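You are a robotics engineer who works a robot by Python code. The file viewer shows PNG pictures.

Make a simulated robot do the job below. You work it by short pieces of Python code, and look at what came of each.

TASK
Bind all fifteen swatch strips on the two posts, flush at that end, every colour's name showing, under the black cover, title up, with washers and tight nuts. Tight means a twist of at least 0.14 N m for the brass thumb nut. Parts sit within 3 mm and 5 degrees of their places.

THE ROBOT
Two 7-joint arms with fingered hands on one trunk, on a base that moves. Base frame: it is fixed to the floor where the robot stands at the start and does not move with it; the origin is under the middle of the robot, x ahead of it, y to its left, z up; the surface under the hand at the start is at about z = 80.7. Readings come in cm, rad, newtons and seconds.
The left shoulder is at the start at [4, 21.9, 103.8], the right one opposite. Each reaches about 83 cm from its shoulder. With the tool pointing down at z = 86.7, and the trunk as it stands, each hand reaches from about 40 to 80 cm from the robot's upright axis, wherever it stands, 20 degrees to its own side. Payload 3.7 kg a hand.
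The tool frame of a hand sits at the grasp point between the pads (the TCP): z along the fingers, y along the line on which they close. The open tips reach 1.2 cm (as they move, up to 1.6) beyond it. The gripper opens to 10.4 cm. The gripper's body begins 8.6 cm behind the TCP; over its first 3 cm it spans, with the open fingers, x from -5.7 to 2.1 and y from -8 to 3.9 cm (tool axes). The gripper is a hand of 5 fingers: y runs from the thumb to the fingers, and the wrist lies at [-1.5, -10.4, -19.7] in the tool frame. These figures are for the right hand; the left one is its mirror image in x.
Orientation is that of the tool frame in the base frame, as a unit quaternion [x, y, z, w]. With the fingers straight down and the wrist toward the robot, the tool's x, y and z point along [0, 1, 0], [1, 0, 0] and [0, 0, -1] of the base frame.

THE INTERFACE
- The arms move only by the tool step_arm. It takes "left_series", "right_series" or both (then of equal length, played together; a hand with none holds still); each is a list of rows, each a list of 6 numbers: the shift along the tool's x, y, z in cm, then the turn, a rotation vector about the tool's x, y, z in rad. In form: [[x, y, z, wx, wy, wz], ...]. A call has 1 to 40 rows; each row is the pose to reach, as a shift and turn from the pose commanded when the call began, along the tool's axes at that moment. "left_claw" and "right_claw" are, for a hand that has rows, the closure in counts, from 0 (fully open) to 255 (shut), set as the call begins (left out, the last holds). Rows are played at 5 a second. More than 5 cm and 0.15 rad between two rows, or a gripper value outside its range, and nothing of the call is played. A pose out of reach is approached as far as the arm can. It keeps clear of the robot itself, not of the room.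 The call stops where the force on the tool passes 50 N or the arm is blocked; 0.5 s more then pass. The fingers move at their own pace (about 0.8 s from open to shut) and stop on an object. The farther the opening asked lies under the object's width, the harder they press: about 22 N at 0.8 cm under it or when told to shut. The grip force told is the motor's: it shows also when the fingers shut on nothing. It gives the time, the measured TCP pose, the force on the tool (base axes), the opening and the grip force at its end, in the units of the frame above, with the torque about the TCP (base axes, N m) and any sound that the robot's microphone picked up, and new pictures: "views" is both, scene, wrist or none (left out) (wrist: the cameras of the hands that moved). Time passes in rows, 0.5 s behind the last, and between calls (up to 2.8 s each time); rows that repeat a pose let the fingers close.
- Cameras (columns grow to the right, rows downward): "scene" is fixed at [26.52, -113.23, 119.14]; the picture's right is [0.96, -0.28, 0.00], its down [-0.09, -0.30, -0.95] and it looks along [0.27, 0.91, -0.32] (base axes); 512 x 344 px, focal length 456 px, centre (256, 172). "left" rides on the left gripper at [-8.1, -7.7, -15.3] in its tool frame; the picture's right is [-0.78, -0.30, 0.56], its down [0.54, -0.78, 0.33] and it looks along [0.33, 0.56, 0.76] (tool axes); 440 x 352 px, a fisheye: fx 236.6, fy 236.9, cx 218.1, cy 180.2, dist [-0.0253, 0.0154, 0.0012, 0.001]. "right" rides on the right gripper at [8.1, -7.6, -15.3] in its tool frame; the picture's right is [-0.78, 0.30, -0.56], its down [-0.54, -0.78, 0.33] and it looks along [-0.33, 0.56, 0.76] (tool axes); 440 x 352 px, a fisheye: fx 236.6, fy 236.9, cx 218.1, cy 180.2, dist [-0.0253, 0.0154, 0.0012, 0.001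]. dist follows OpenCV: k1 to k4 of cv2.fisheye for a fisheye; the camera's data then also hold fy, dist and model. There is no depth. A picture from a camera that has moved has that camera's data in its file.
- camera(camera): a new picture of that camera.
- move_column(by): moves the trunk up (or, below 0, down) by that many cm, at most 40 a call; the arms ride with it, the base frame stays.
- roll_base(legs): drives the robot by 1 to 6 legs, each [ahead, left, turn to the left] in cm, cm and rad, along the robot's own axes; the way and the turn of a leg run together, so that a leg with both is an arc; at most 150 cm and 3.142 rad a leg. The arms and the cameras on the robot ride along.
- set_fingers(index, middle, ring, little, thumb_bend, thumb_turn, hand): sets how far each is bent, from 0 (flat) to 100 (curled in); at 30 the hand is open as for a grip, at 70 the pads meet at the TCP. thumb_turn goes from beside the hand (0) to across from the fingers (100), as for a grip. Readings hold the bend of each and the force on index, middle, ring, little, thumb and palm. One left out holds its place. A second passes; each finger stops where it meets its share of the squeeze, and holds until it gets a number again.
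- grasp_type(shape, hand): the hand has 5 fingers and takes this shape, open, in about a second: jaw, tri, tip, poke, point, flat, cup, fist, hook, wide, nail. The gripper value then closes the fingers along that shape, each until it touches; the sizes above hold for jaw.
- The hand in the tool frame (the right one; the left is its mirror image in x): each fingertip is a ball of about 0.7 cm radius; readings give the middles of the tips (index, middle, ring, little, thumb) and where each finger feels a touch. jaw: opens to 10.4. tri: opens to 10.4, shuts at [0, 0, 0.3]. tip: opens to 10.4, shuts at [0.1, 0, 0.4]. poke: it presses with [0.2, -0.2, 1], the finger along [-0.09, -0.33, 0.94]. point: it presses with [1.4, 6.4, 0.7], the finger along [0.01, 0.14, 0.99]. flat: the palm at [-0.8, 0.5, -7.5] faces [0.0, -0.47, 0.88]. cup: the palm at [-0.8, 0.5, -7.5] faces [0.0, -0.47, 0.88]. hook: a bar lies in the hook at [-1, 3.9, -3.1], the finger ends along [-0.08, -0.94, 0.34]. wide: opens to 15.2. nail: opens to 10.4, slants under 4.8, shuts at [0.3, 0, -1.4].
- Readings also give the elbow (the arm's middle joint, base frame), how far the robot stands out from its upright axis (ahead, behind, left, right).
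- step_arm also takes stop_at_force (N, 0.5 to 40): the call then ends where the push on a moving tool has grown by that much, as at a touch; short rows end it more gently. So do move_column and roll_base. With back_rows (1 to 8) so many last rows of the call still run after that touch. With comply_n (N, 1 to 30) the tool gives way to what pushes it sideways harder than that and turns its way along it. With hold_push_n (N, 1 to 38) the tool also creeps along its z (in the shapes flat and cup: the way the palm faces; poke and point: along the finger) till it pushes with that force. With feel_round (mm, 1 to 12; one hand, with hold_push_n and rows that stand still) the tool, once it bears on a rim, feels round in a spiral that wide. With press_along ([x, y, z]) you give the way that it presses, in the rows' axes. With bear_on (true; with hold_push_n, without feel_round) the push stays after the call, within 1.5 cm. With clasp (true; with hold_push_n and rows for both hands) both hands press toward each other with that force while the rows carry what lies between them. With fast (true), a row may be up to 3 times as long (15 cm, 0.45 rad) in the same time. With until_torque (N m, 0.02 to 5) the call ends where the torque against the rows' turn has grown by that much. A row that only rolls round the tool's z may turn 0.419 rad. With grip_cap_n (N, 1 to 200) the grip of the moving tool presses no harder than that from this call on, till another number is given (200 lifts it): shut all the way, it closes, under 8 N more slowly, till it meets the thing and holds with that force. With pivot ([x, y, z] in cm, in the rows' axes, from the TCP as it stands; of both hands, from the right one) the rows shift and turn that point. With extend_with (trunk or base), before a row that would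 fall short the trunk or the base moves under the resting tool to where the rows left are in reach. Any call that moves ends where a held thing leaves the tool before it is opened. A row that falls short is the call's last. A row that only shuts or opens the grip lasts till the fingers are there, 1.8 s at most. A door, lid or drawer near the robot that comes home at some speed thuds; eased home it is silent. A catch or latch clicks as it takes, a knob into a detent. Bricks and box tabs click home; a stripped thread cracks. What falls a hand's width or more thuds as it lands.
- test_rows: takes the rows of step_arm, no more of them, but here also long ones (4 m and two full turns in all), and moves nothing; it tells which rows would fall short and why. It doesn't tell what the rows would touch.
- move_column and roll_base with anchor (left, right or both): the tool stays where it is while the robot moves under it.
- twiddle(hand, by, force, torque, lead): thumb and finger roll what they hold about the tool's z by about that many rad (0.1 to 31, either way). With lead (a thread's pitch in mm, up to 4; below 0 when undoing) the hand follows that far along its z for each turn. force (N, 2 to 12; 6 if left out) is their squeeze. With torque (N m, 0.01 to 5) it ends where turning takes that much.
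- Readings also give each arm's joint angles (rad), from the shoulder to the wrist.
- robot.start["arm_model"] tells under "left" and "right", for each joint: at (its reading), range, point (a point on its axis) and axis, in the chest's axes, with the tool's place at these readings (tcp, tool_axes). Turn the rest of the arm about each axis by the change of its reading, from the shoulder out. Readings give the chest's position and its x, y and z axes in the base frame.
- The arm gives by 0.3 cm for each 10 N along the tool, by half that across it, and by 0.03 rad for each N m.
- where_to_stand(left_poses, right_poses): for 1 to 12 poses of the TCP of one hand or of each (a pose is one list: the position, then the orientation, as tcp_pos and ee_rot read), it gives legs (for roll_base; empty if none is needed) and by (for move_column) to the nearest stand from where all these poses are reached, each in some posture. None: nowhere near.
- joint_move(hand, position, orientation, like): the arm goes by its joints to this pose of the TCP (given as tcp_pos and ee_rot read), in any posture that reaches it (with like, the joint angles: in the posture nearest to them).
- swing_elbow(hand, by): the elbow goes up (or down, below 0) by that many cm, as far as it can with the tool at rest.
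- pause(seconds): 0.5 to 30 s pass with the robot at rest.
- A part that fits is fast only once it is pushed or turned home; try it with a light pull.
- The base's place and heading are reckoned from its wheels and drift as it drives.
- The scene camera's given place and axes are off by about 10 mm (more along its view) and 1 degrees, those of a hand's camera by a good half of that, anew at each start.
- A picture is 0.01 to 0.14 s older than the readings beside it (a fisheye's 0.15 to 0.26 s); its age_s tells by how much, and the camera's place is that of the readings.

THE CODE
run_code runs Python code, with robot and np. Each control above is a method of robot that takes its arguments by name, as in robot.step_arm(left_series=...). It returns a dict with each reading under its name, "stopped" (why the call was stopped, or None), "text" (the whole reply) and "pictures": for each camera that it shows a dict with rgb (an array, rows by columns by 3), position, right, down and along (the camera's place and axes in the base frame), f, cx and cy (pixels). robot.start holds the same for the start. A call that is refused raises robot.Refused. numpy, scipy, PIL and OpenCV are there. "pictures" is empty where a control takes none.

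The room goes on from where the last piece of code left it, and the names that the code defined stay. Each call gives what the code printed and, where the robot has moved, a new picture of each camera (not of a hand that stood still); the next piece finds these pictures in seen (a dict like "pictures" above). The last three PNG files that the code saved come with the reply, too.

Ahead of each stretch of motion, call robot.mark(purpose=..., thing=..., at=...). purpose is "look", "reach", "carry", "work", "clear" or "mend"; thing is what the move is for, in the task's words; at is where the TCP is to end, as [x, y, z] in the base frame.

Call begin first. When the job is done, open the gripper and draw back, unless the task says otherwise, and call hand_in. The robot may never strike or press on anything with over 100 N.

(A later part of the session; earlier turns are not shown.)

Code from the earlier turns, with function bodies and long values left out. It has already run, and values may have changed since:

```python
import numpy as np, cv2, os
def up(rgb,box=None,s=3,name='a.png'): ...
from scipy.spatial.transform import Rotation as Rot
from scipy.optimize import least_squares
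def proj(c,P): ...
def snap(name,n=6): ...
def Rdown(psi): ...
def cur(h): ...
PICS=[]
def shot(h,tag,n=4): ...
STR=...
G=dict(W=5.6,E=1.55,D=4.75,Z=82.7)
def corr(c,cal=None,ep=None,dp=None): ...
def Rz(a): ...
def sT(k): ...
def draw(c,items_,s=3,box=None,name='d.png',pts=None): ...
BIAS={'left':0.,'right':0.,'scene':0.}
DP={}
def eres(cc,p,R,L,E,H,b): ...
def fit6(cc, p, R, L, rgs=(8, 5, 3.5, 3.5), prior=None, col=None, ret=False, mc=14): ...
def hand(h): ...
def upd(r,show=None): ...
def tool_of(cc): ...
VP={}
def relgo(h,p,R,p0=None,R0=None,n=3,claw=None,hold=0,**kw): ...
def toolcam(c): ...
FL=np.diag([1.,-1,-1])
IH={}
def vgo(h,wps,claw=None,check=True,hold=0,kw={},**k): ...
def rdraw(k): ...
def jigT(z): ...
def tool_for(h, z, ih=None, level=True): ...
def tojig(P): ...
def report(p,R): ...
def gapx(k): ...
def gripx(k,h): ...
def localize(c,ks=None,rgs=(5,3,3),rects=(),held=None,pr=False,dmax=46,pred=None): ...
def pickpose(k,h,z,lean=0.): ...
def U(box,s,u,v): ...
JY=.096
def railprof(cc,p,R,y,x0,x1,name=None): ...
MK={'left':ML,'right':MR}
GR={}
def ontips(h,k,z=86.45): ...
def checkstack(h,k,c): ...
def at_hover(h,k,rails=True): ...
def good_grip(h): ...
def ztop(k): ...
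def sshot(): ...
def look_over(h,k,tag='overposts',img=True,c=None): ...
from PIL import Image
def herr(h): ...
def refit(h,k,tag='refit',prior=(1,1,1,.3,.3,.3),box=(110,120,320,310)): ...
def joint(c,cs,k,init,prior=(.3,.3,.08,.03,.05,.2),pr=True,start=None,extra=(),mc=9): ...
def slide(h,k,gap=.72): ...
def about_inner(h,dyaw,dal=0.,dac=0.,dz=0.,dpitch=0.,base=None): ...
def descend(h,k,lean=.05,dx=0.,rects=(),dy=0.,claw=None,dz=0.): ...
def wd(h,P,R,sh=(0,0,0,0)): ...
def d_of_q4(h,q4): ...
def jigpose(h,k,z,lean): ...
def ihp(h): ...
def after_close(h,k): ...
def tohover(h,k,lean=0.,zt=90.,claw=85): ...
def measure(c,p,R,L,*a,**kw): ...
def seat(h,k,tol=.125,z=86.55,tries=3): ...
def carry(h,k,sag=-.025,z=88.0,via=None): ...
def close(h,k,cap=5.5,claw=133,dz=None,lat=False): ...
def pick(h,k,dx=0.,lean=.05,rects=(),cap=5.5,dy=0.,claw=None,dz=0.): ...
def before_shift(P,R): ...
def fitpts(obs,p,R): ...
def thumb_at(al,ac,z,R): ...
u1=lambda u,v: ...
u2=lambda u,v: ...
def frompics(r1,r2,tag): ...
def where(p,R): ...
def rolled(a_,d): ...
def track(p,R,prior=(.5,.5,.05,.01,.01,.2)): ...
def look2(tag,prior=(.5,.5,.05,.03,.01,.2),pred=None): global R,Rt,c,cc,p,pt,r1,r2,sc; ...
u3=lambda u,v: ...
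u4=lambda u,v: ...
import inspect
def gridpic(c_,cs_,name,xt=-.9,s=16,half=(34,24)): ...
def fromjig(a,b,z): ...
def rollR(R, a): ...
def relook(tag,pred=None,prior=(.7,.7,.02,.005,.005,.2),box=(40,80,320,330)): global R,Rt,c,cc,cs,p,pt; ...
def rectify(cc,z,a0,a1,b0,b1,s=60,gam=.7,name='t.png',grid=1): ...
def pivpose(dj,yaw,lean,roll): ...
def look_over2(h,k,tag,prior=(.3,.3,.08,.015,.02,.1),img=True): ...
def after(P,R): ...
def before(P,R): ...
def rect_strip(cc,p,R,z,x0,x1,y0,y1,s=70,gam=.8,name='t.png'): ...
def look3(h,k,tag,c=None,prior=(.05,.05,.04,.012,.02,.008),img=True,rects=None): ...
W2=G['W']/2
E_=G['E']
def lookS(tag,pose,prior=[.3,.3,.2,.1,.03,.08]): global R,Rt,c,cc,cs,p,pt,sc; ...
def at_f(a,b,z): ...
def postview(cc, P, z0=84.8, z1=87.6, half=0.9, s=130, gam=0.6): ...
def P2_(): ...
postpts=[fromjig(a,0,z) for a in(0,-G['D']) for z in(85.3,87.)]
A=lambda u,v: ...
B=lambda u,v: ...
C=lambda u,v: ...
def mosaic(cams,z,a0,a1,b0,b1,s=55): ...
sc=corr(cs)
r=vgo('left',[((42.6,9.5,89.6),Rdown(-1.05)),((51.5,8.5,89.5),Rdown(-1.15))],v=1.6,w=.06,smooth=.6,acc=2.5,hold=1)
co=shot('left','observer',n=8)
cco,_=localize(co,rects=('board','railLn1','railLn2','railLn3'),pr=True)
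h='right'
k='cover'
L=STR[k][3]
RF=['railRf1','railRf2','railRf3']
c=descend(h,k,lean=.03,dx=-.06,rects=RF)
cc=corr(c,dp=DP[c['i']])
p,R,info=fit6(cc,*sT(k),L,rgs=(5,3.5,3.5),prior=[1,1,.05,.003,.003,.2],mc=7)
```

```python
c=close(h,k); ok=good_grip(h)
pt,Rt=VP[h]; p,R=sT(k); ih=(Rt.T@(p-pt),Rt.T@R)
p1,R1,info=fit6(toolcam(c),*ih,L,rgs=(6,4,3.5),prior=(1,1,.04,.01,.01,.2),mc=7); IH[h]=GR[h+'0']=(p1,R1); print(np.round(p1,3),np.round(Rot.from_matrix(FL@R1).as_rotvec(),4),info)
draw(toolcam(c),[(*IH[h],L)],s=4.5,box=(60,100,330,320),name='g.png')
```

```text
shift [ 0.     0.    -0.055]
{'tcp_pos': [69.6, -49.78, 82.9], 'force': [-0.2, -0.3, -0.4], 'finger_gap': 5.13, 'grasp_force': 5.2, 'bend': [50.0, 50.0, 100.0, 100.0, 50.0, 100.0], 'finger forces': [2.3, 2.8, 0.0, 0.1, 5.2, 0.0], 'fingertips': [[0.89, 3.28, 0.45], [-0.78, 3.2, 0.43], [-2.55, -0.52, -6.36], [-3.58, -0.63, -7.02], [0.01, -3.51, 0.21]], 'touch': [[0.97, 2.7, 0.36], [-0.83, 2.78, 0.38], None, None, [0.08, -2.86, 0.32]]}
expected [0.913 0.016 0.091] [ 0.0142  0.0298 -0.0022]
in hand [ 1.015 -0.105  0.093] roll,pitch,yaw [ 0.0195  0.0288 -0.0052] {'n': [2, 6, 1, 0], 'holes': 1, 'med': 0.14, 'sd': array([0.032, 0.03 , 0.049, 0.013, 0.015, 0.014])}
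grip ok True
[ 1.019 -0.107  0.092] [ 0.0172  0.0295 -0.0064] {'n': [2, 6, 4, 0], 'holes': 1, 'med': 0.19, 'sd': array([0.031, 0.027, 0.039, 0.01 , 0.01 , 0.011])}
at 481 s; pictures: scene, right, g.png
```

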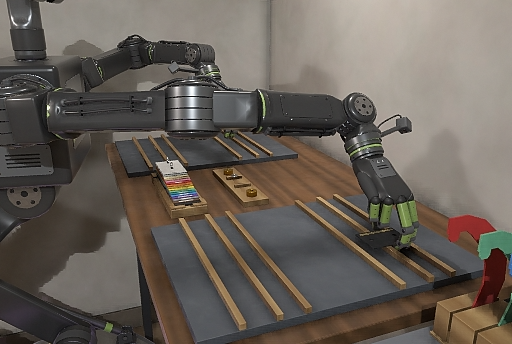

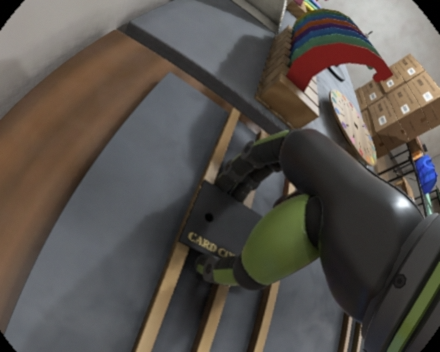

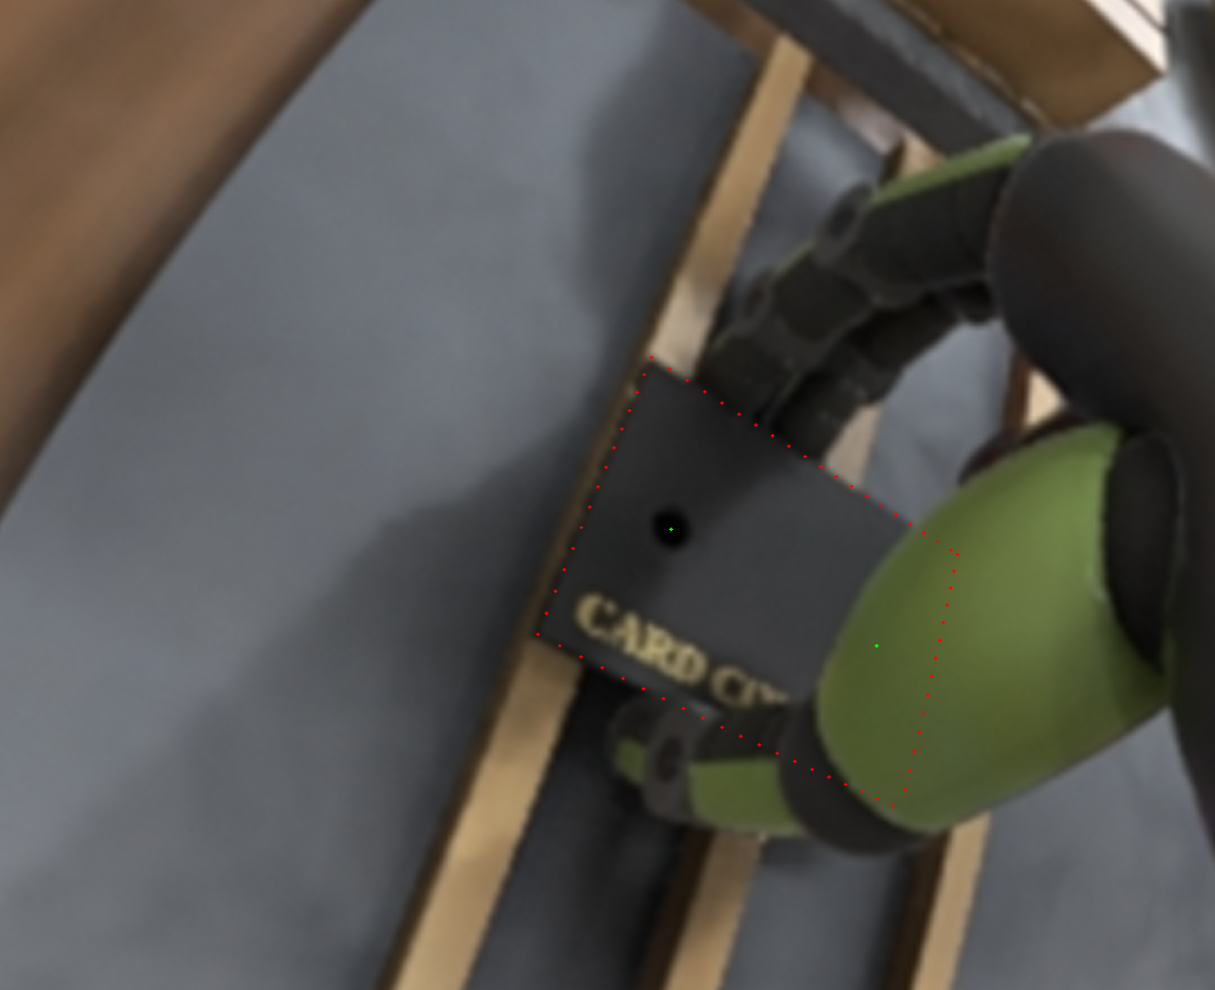

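```python
ims=[]
cbl=[c_ for c_ in PICS if c_['tag']=='board from left'][0]
cs=snap('scene',8); cs['h']='scene'; cs['cx']+=.22
for cc_ in(corr(cbl,dp=DP[cbl['i']]),cco,corr(cs)):
    for P_ in P2_(): im,u,v=postview(cc_,P_,half=.7); ims.append(im); print('u',np.round(Rz(JY+np.pi/2).T@u,2))
Image.fromarray(np.hstack(ims)).save('t.png')
for c_ in PICS:
    if c_['tag'] in('overposts cream','align cream','slipped cream') and c_['ep']==2:
        keep=DP[c_['i']]; a=corr(c_,dp=keep); c_['skip']=['white']
        b,_=localize(c_,rects=('block','board')); b2,_=localize(c_,rects=('block','board','railLn1','railLn2','railLn3'),pr=True); c_['skip']=[]; DP[c_['i']]=keep
        print(c_['tag'],np.round(tojig(tool_of(b)[0])-tojig(tool_of(a)[0]),3),np.round(tojig(tool_of(b2)[0])-tojig(tool_of(a)[0]),3))
```

```text
u [-0.58 -0.82  0.  ]
u [-0.79 -0.61  0.  ]
u [0.42 0.91 0.  ]
u [0.33 0.94 0.  ]
u [-0.18 -0.98  0.  ]
u [-0.19 -0.98  0.  ]
loc [-0.101  0.072 -0.113  0.003 -0.    -0.003] {} {'block': [(3, 12, -0.1)], 'board': [(0, 24, 0.2), (1, 23, 0.4)], 'railLn2': [(0, 17, 0.0)], 'railLn3': [(0, 29, 0.1)]} [0.042 0.066 0.048 0.001 0.002 0.001]
overposts cream [-0.096 -0.01  -0.042] [-0.122 -0.034 -0.049]
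loc [-0.232  0.042 -0.123  0.003  0.    -0.002] {} {'block': [(3, 13, -0.1)], 'board': [(0, 23, 0.2), (1, 22, 0.3)], 'railLn1': [(0, 4, -0.3)], 'railLn2': [(0, 19, 0.0)], 'railLn3': [(0, 29, 0.1)]} [0.037 0.065 0.042 0.001 0.002 0.001]
align cream [-0.083 -0.071 -0.043] [-0.085 -0.053 -0.016]
loc [-0.083  0.058 -0.253  0.001  0.001 -0.002] {} {'block': [(3, 12, -0.1)], 'board': [(0, 24, 0.1), (1, 18, 0.3)], 'railLn2': [(0, 18, 0.1)], 'railLn3': [(0, 28, -0.1)]} [0.044 0.067 0.046 0.001 0.002 0.001]
slipped cream [0.023 0.062 0.061] [-0.014  0.006  0.029]
at 481 s; pictures: t.png
```

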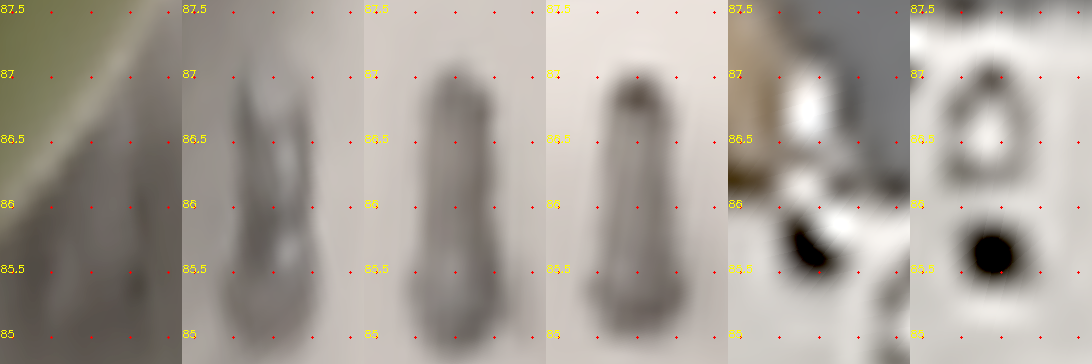

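```python
sag=-.008; ih=(IH[h][0]+[0,0,sag*IH[h][0][0]],IH[h][1]@Rot.from_rotvec([0,sag,0]).as_matrix())
tp,tR=tool_for(h,87.7,ih); p0,R0=VP[h]
robot.mark(purpose='carry',thing='black cover',at=[float(tp[0]),float(tp[1]),86.2])
vgo(h,[((p0[0],p0[1],89.5),R0),(tp+[0,0,1.8],tR),(tp,tR)],v=3.4,w=.12,acc=3.5,hold=3); hand(h); IH[h]=ih
JRR=('block','board','railLn1','railLn2','railLn3')
def obs_left():
    co=shot('left','observer',n=6); co['mask']=MK['left']['pre']|MK['left']['grip']; cco,_=localize(co,rects=('board','railLn1','railLn2','railLn3')); return co,cco
def look4(tag,prior=(.1,.1,.05,.015,.03,.03)):
    global c,cc,co,cco,cs,sc,pt,Rt,p,R
    c=shot(h,tag+' '+k,n=6); c['mask']=MK[h]['grip']; cs=sshot(); sc=corr(cs); c['cs']=cs
    p1,R1,info=fit6(toolcam(c),*IH[h],L,rgs=(5,3.5,3.5),prior=prior,mc=9); IH[h]=(p1,R1); print('in hand',np.round(p1,3),np.round(Rot.from_matrix(FL@R1).as_rotvec(),4),info)
    cc,_=localize(c,rects=JRR,held=k,pr=True,pred=VP[h]); VP[h]=pt,Rt=tool_of(cc); p,R=pt+Rt@p1,Rt@R1; report(p,R)
    co,cco=obs_left()
    draw(cc,[(p,R,L)],s=4.5,box=(60,100,330,320),name='r.png',pts=postpts); draw(sc,[(p,R,L)],s=16,box=(145,140,205,195),name='s.png',pts=postpts); draw(cco,[(p,R,L)],s=10,box=(325,10,435,125),name='l.png',pts=postpts)
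look4('overposts')
```

```text
right t 486.9 p [35.92 -4.81 88.  ] psi 0.0960 tilt [ 0.025 -0.017] F [-0.1, 0.5, 0.3] gap 5.13 grip 5.1 q [ 1.95  0.2  -1.64  2.42 -1.93  1.58 -1.08] chest z 103.21
{'tcp_pos': [35.92, -4.81, 88.0], 'force': [-0.1, 0.5, 0.3], 'finger_gap': 5.13, 'grasp_force': 5.1, 'bend': [50.0, 51.0, 100.0, 100.0, 50.0, 100.0], 'finger forces': [2.0, 3.0, 0.0, 0.1, 5.1, 0.1], 'fingertips': [[0.8, 3.26, 0.42], [-0.91, 3.24, 0.42], [-2.55, -0.52, -6.36], [-3.59, -0.52, -6.89], [0.01, -3.51, 0.21]], 'touch': [[0.77, 2.71, 0.36], [-0.93, 2.63, 0.43], None, None, [-0.05, -2.95, 0.32]]}
in hand [ 1.075 -0.08   0.068] [ 0.0076  0.0074 -0.0111] {'n': [4, 6, 3, 0], 'holes': 1, 'med': 0.23, 'sd': array([0.036, 0.027, 0.053, 0.016, 0.03 , 0.018])}
loc [-0.108  0.135 -0.198  0.002  0.002 -0.002] {} {'block': [(3, 13, -0.1)], 'board': [(0, 16, 0.2), (1, 12, 0.6)], 'railLn1': [(0, 26, -0.1)], 'railLn2': [(0, 42, 0.1)], 'railLn3': [(0, 52, 0.1)]} [0.023 0.069 0.033 0.001 0.002 0.001]
outer hole (along,across,z) [ 0.116  0.045 87.687] inner [ 0.117  0.083 87.591] roll,pitch,yaw [-0.0103 -0.0198 -0.0081]
at 487 s; pictures: scene, right, r.png, s.png, l.png
```

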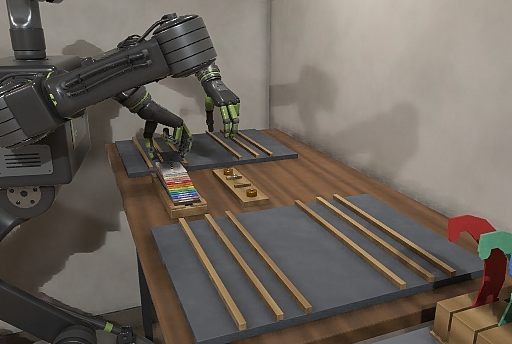

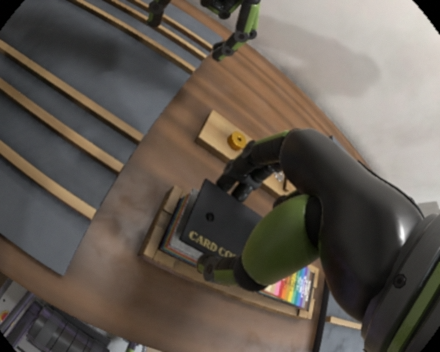

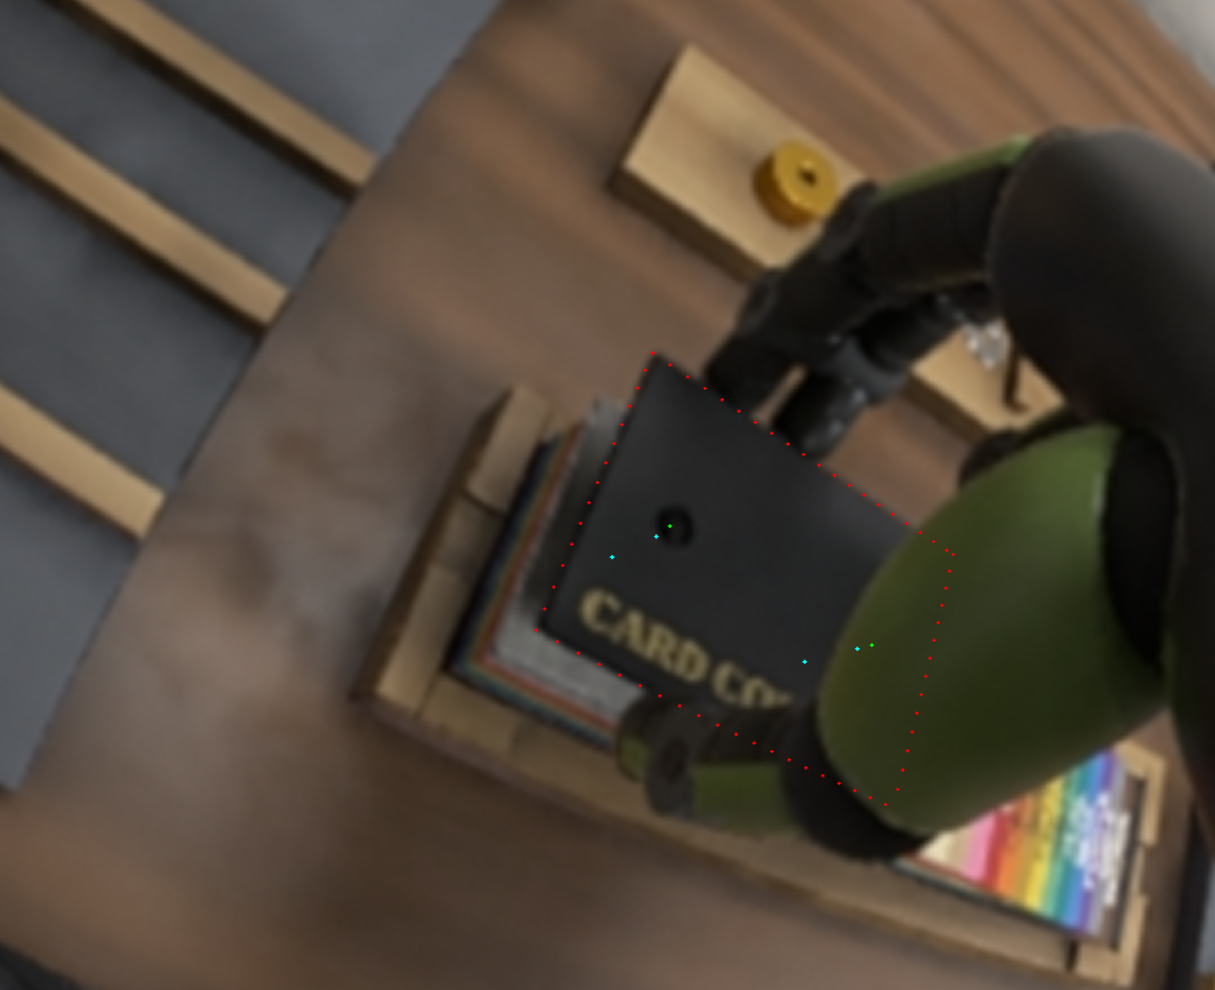

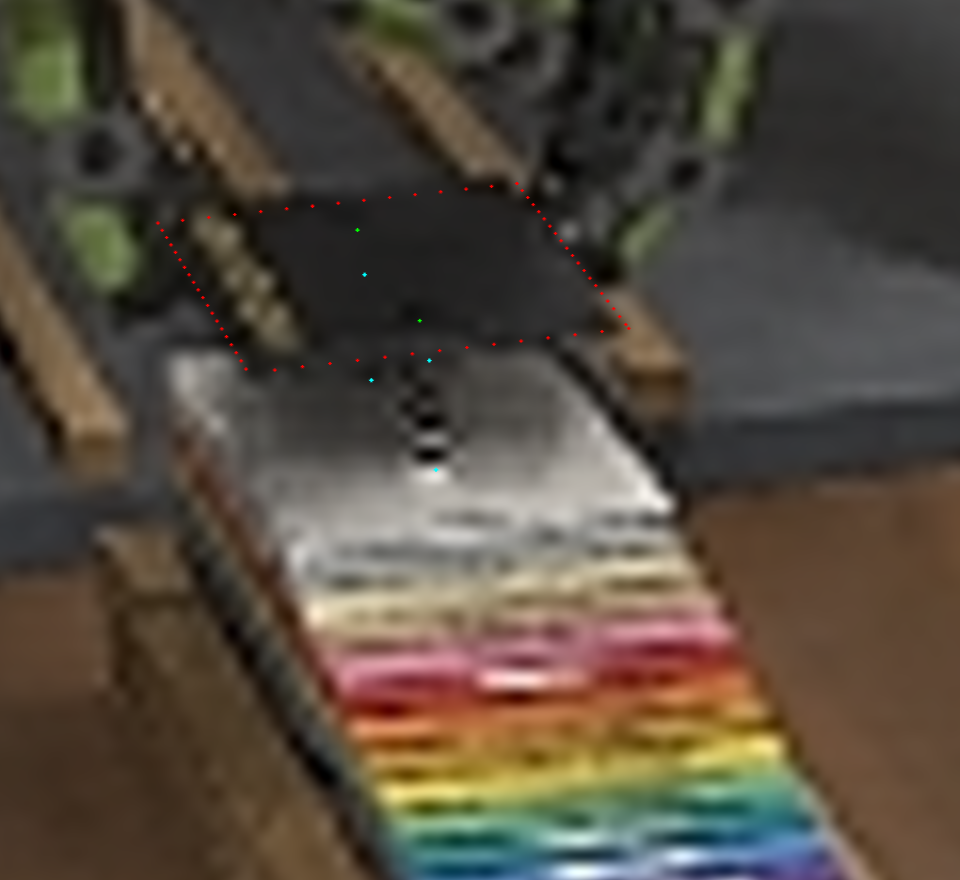

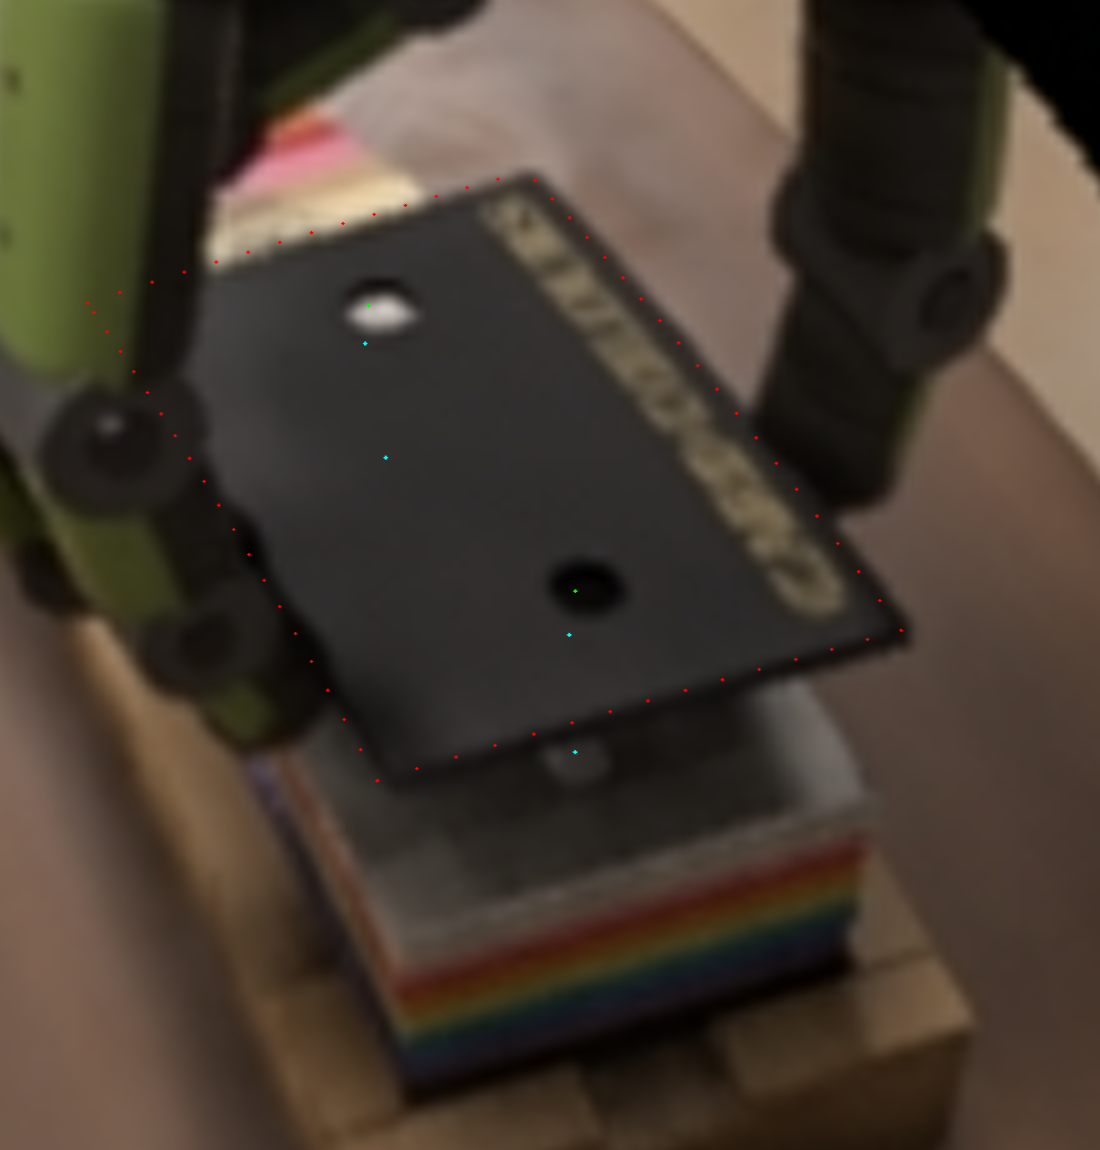

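```python
def multi(views,p,R,L,prior=(.3,.3,.3,.05,.05,.05),rgs=(4,3.5,3.5),pts=(),mc=8,hw=1.):
    p0_,R0_=p.copy(),R.copy()
    for rg in rgs:
        M=[(v,*measure(v,p,R,L,rg,mc=mc)) for v in views]
        M=[(v,E[((v['position']-p)@R[:,0]>G['E'])*(E[:,0]==2)+((v['position']-p)@R[:,0]<G['E']-L)*(E[:,0]==3)+((v['position']-p)@R[:,1]>G['W']/2)*(E[:,0]==0)+((v['position']-p)@R[:,1]<-G['W']/2)*(E[:,0]==1)==0] if v['h']!='right' else E,H[:0]) for v,E,H in M]
        def f(x):
            p2=p+x[:3];R2=R@Rot.from_rotvec(x[3:]).as_matrix()
            return np.concatenate([eres(v,p2,R2,L,E,H,BIAS[v['h']])*.6 for v,E,H in M if len(E)]+[(proj(v,p2+R2@np.array(q,float))-np.array(u))/.35*hw for v,q,u in pts]+[np.r_[p2-p0_,Rot.from_matrix(R0_.T@R2).as_rotvec()]/prior])
        o=least_squares(f,np.zeros(6),loss='cauchy',f_scale=1.5,x_scale=[1,1,1,.05,.05,.05]); p=p+o.x[:3];R=R@Rot.from_rotvec(o.x[3:]).as_matrix()
    print([(v['h'],[int((E[:,0]==j).sum()) for j in range(4)]) for v,E,H in M],'pt res',[np.round(proj(v,p+R@np.array(q,float))-np.array(u),1).tolist() for v,q,u in pts],np.round(np.sqrt(np.diag(np.linalg.inv(o.jac.T@o.jac))),3)); return p,R
bl=(325,10); br=(60,100); D=G['D']
pts=[(cco,[0,0,0],U(bl,10,586,587)),(cco,[-D,0,0],U(bl,10,382,306)),(cc,[0,0,0],U(br,4.5,675,527)),(cc,[E_,-W2,0],U(br,4.5,655,350)),(cco,[E_-L,W2,0],U(bl,10,531,171))]
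p,R=multi([cc,cco,sc],p,R,L,pts=pts); report(p,R); print(np.round(Rt.T@(p-pt),3),np.round(Rot.from_matrix(FL@Rt.T@R).as_rotvec(),4))
draw(cc,[(p,R,L)],s=6,box=(140,150,300,290),name='r.png',pts=postpts); draw(cco,[(p,R,L)],s=10,box=(325,10,435,125),name='l.png',pts=postpts)
```

```text
[('right', [3, 6, 3, 0]), ('left', [0, 0, 0, 8]), ('scene', [0, 0, 3, 0])] pt res [[-0.2, -0.9], [-0.7, -0.1], [-0.9, -0.2], [-0.2, 0.0], [0.1, 0.2]] [0.035 0.024 0.071 0.013 0.013 0.007]
outer hole (along,across,z) [ 0.162  0.126 87.859] inner [ 0.168  0.141 87.615] roll,pitch,yaw [-0.0105 -0.051  -0.0033]
[ 1.126 -0.158 -0.105] [ 0.0074 -0.0239 -0.0067]
at 487 s; pictures: r.png, l.png
```

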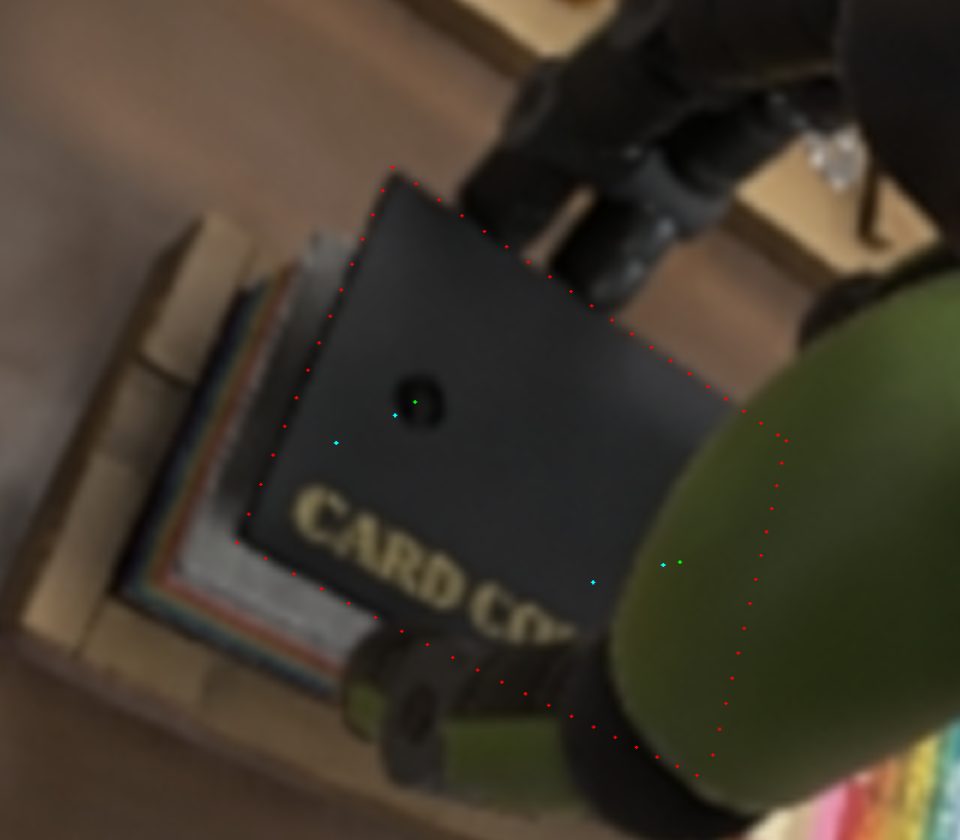

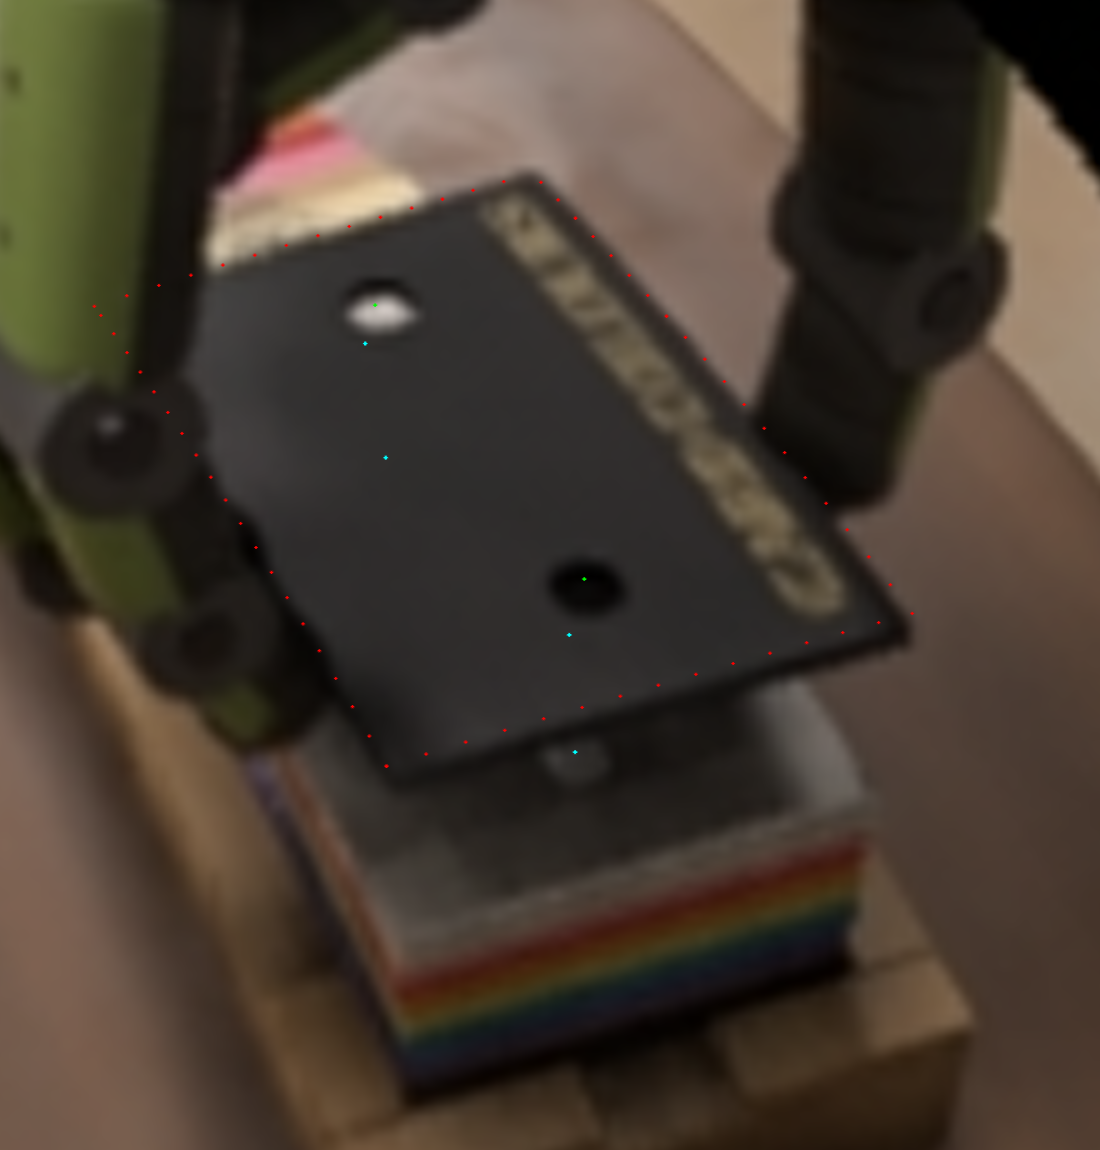

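```python
Rj=Rz(JY+np.pi/2)
p=fromjig(.1,.17,87.69); R=Rj@Rot.from_rotvec([-.005,-.02,-.008]).as_matrix()
def goal(p,R,z,g=1.):
    # tool pose that takes the held plate (world pose p,R) to the posts at height z
    pt,Rt=VP[h]; P,Rj=jigT(z); Q=Rot.from_rotvec(g*Rot.from_matrix(Rj@R.T).as_rotvec()).as_matrix(); P=np.r_[p[:2]+g*(P[:2]-p[:2]),z]
    return P+Q@(pt-p),Q@Rt
tp,tR=goal(p,R,87.38,.9); print(tp-pt)
relgo(h,tp,tR,n=3,hold=2); hand(h)
look4('align',prior=(.05,.05,.04,.01,.02,.01))
```

```text
[ 0.1684944  -0.07183873 -0.29188178]
{'tcp_pos': [36.01, -4.95, 87.51], 'force': [0.1, 0.3, 0.1], 'finger_gap': 5.13, 'grasp_force': 5.0, 'bend': [50.0, 51.0, 100.0, 100.0, 50.0, 100.0], 'finger forces': [1.9, 3.1, 0.0, 0.1, 5.1, 0.0], 'fingertips': [[0.8, 3.26, 0.42], [-0.91, 3.24, 0.42], [-2.55, -0.52, -6.36], [-3.59, -0.52, -6.89], [0.01, -3.51, 0.21]], 'touch': [[0.77, 2.62, 0.24], [-0.92, 2.73, 0.39], None, None, [0.02, -2.91, 0.32]]}
in hand [ 1.072 -0.085  0.062] [ 0.0065  0.0045 -0.0099] {'n': [3, 6, 3, 0], 'holes': 1, 'med': 0.12, 'sd': array([0.025, 0.02 , 0.037, 0.009, 0.015, 0.008])}
loc [-0.113  0.137 -0.225  0.003 -0.001 -0.001] {} {'block': [(3, 14, -0.0)], 'board': [(0, 16, 0.1), (1, 12, 0.5)], 'railLn1': [(0, 25, -0.1)], 'railLn2': [(0, 41, 0.0)], 'railLn3': [(0, 50, 0.0)]} [0.023 0.069 0.032 0.001 0.002 0.001]
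outer hole (along,across,z) [-0.076 -0.12  87.317] inner [-0.076 -0.124 87.298] roll,pitch,yaw [-0.0037 -0.0039  0.0007]
at 488 s; pictures: scene, right, r.png, s.png, l.png
```

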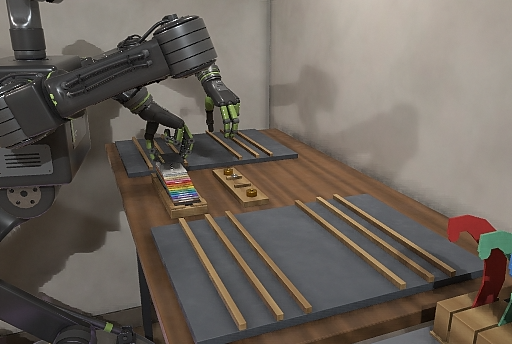

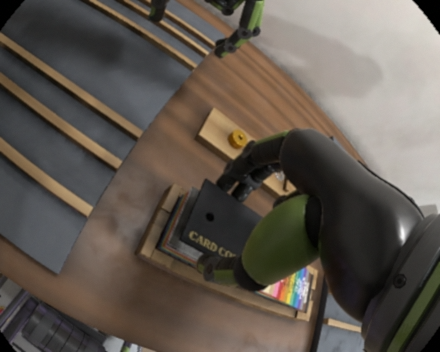

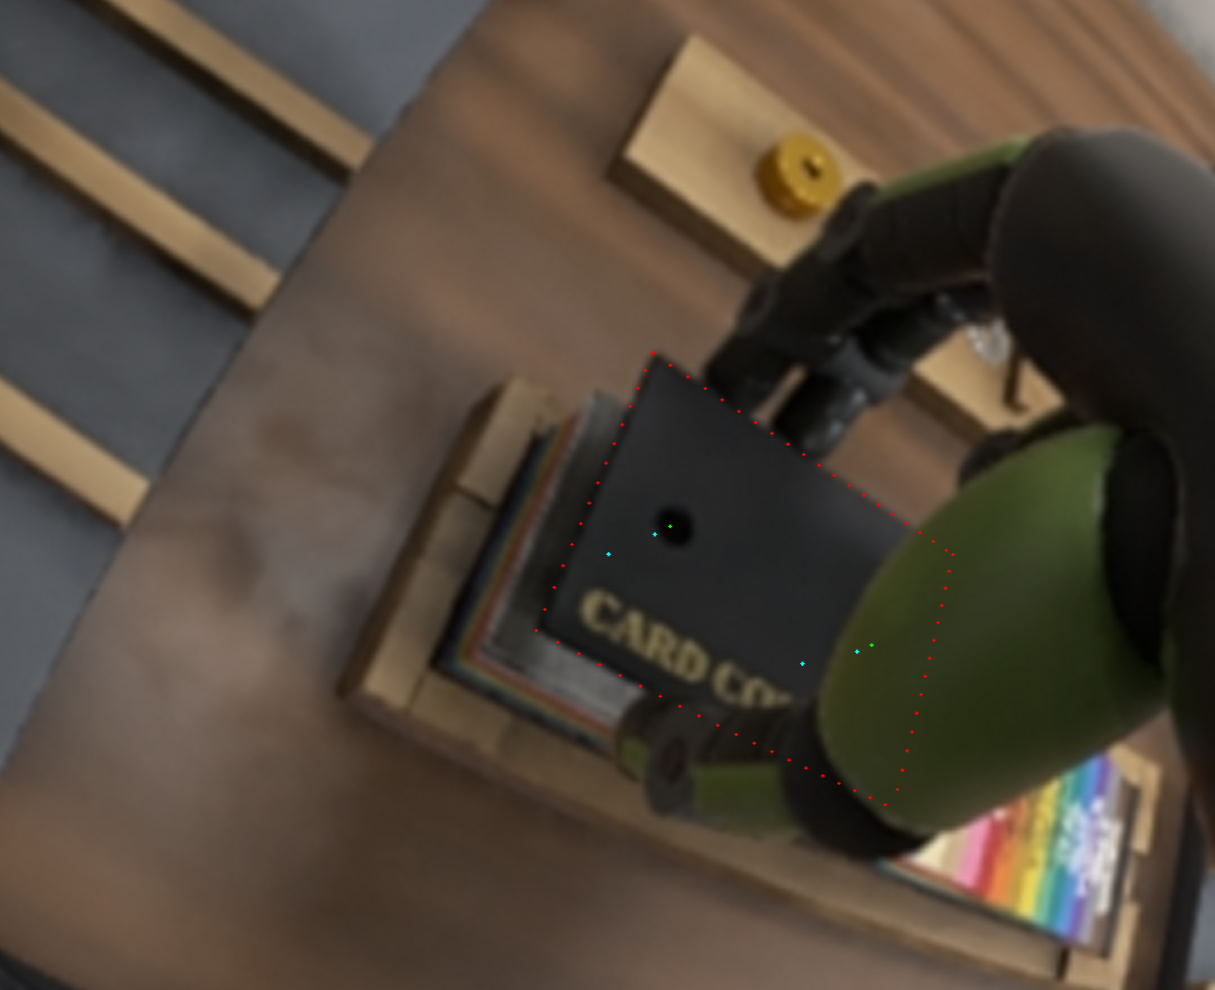

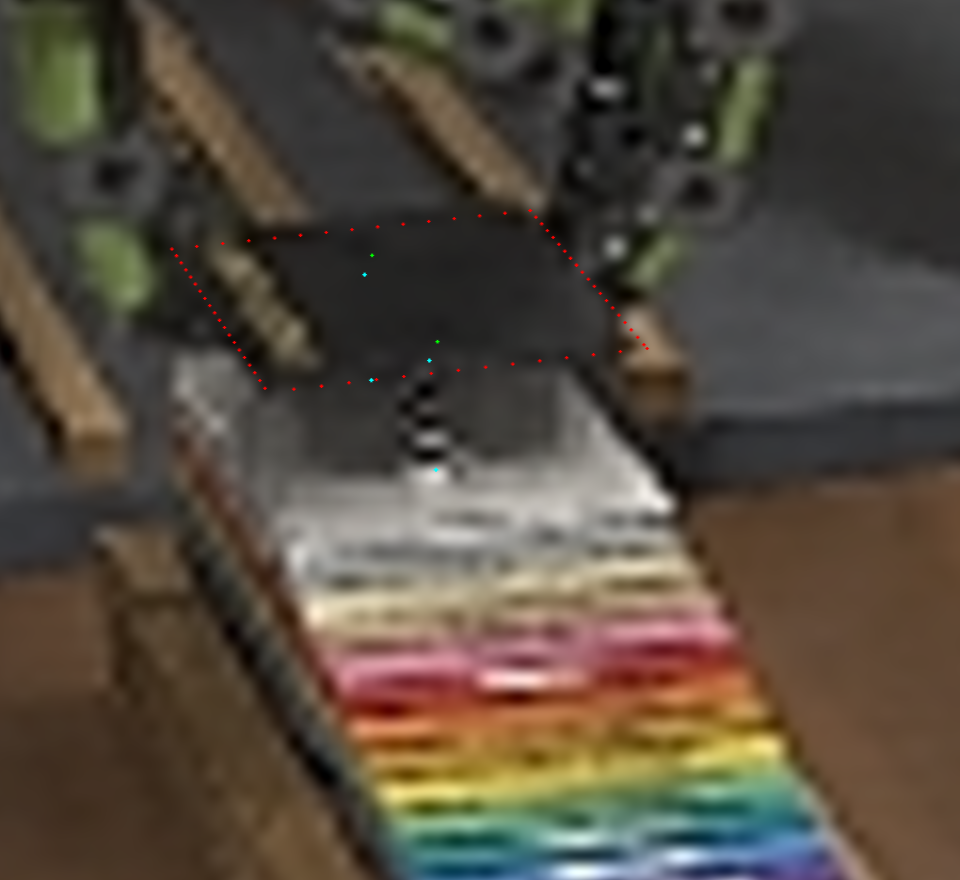

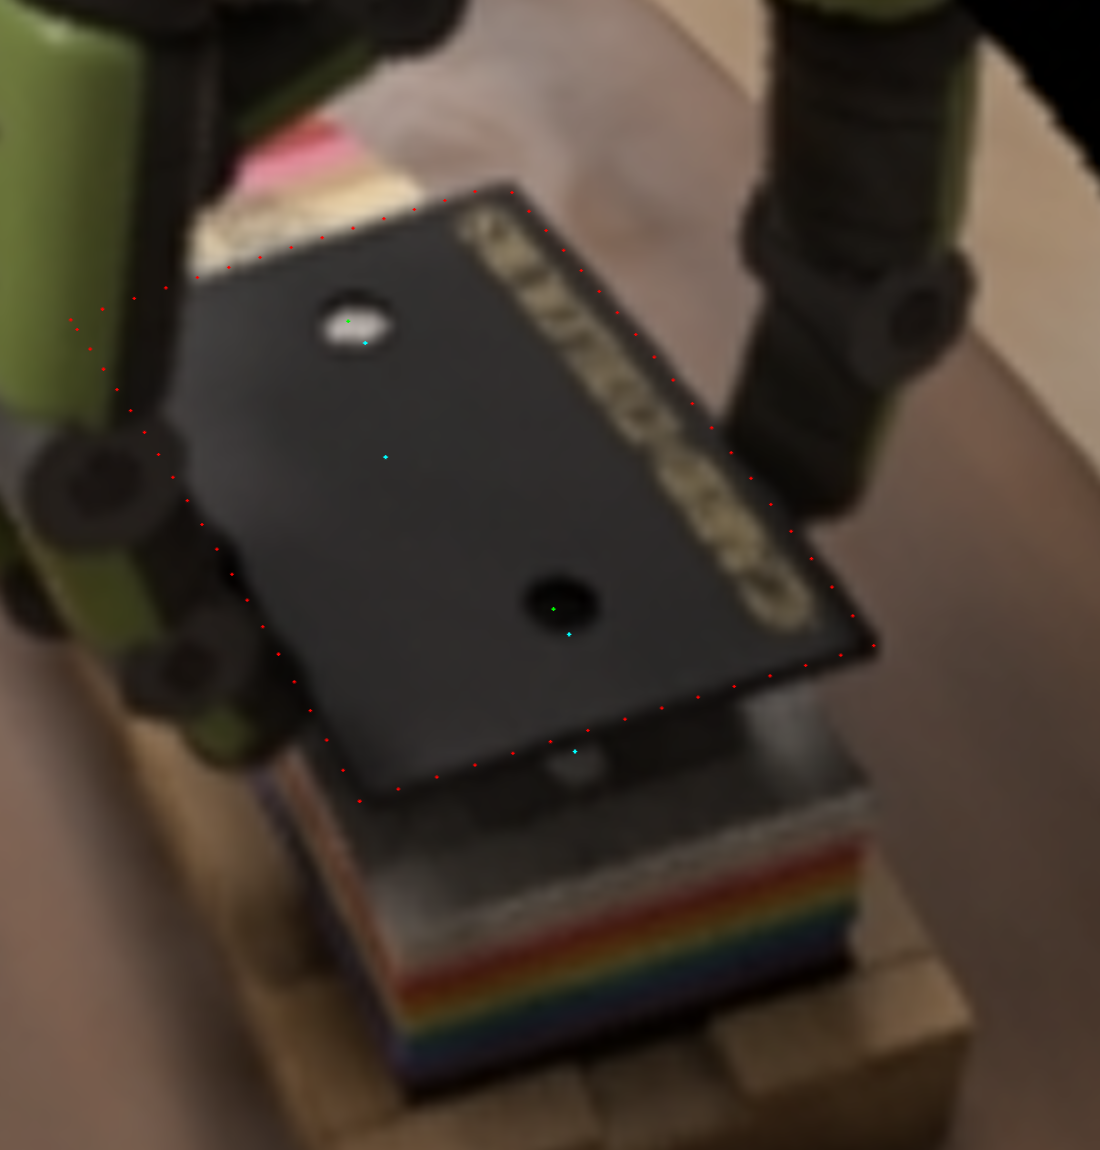

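```python
pt,Rt=VP[h]; tp=pt+Rj@[.075,.03,-.17]
relgo(h,tp,Rt,n=2,hold=2); hand(h)
look4('align',prior=(.05,.05,.04,.01,.02,.01))
im=np.clip(255*(co['rgb']/255.)**.55,0,255).astype(np.uint8); up(im,(350,32,395,82),20,'g.png')
```

```text
{'tcp_pos': [35.93, -4.88, 87.57], 'force': [0.2, 0.0, -1.1], 'finger_gap': 5.13, 'grasp_force': 5.3, 'bend': [50.0, 51.0, 100.0, 100.0, 50.0, 100.0], 'finger forces': [1.9, 3.1, 0.0, 0.1, 5.1, 0.1], 'fingertips': [[0.8, 3.26, 0.42], [-0.91, 3.24, 0.42], [-2.55, -0.52, -6.36], [-3.59, -0.52, -6.89], [0.01, -3.51, 0.21]], 'touch': [[0.75, 2.75, 0.27], [-0.92, 2.69, 0.32], None, None, [-0.06, -2.87, 0.35]]}
in hand [ 1.071 -0.09   0.054] [ 0.0049  0.0013 -0.0088] {'n': [4, 6, 2, 0], 'holes': 1, 'med': 0.17, 'sd': array([0.027, 0.02 , 0.037, 0.009, 0.015, 0.008])}
loc [-0.077  0.14  -0.301  0.003 -0.001  0.   ] {} {'block': [(3, 13, -0.1)], 'board': [(0, 17, 0.2), (1, 11, 0.5)], 'railLn1': [(0, 25, 0.0)], 'railLn2': [(0, 42, 0.0)], 'railLn3': [(0, 50, 0.0)]} [0.023 0.07  0.032 0.001 0.002 0.001]
outer hole (along,across,z) [-0.009 -0.009 87.207] inner [-0.009 -0.016 87.168] roll,pitch,yaw [-0.0047 -0.0082  0.0016]
at 489 s; pictures: scene, s.png, l.png, g.png
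```

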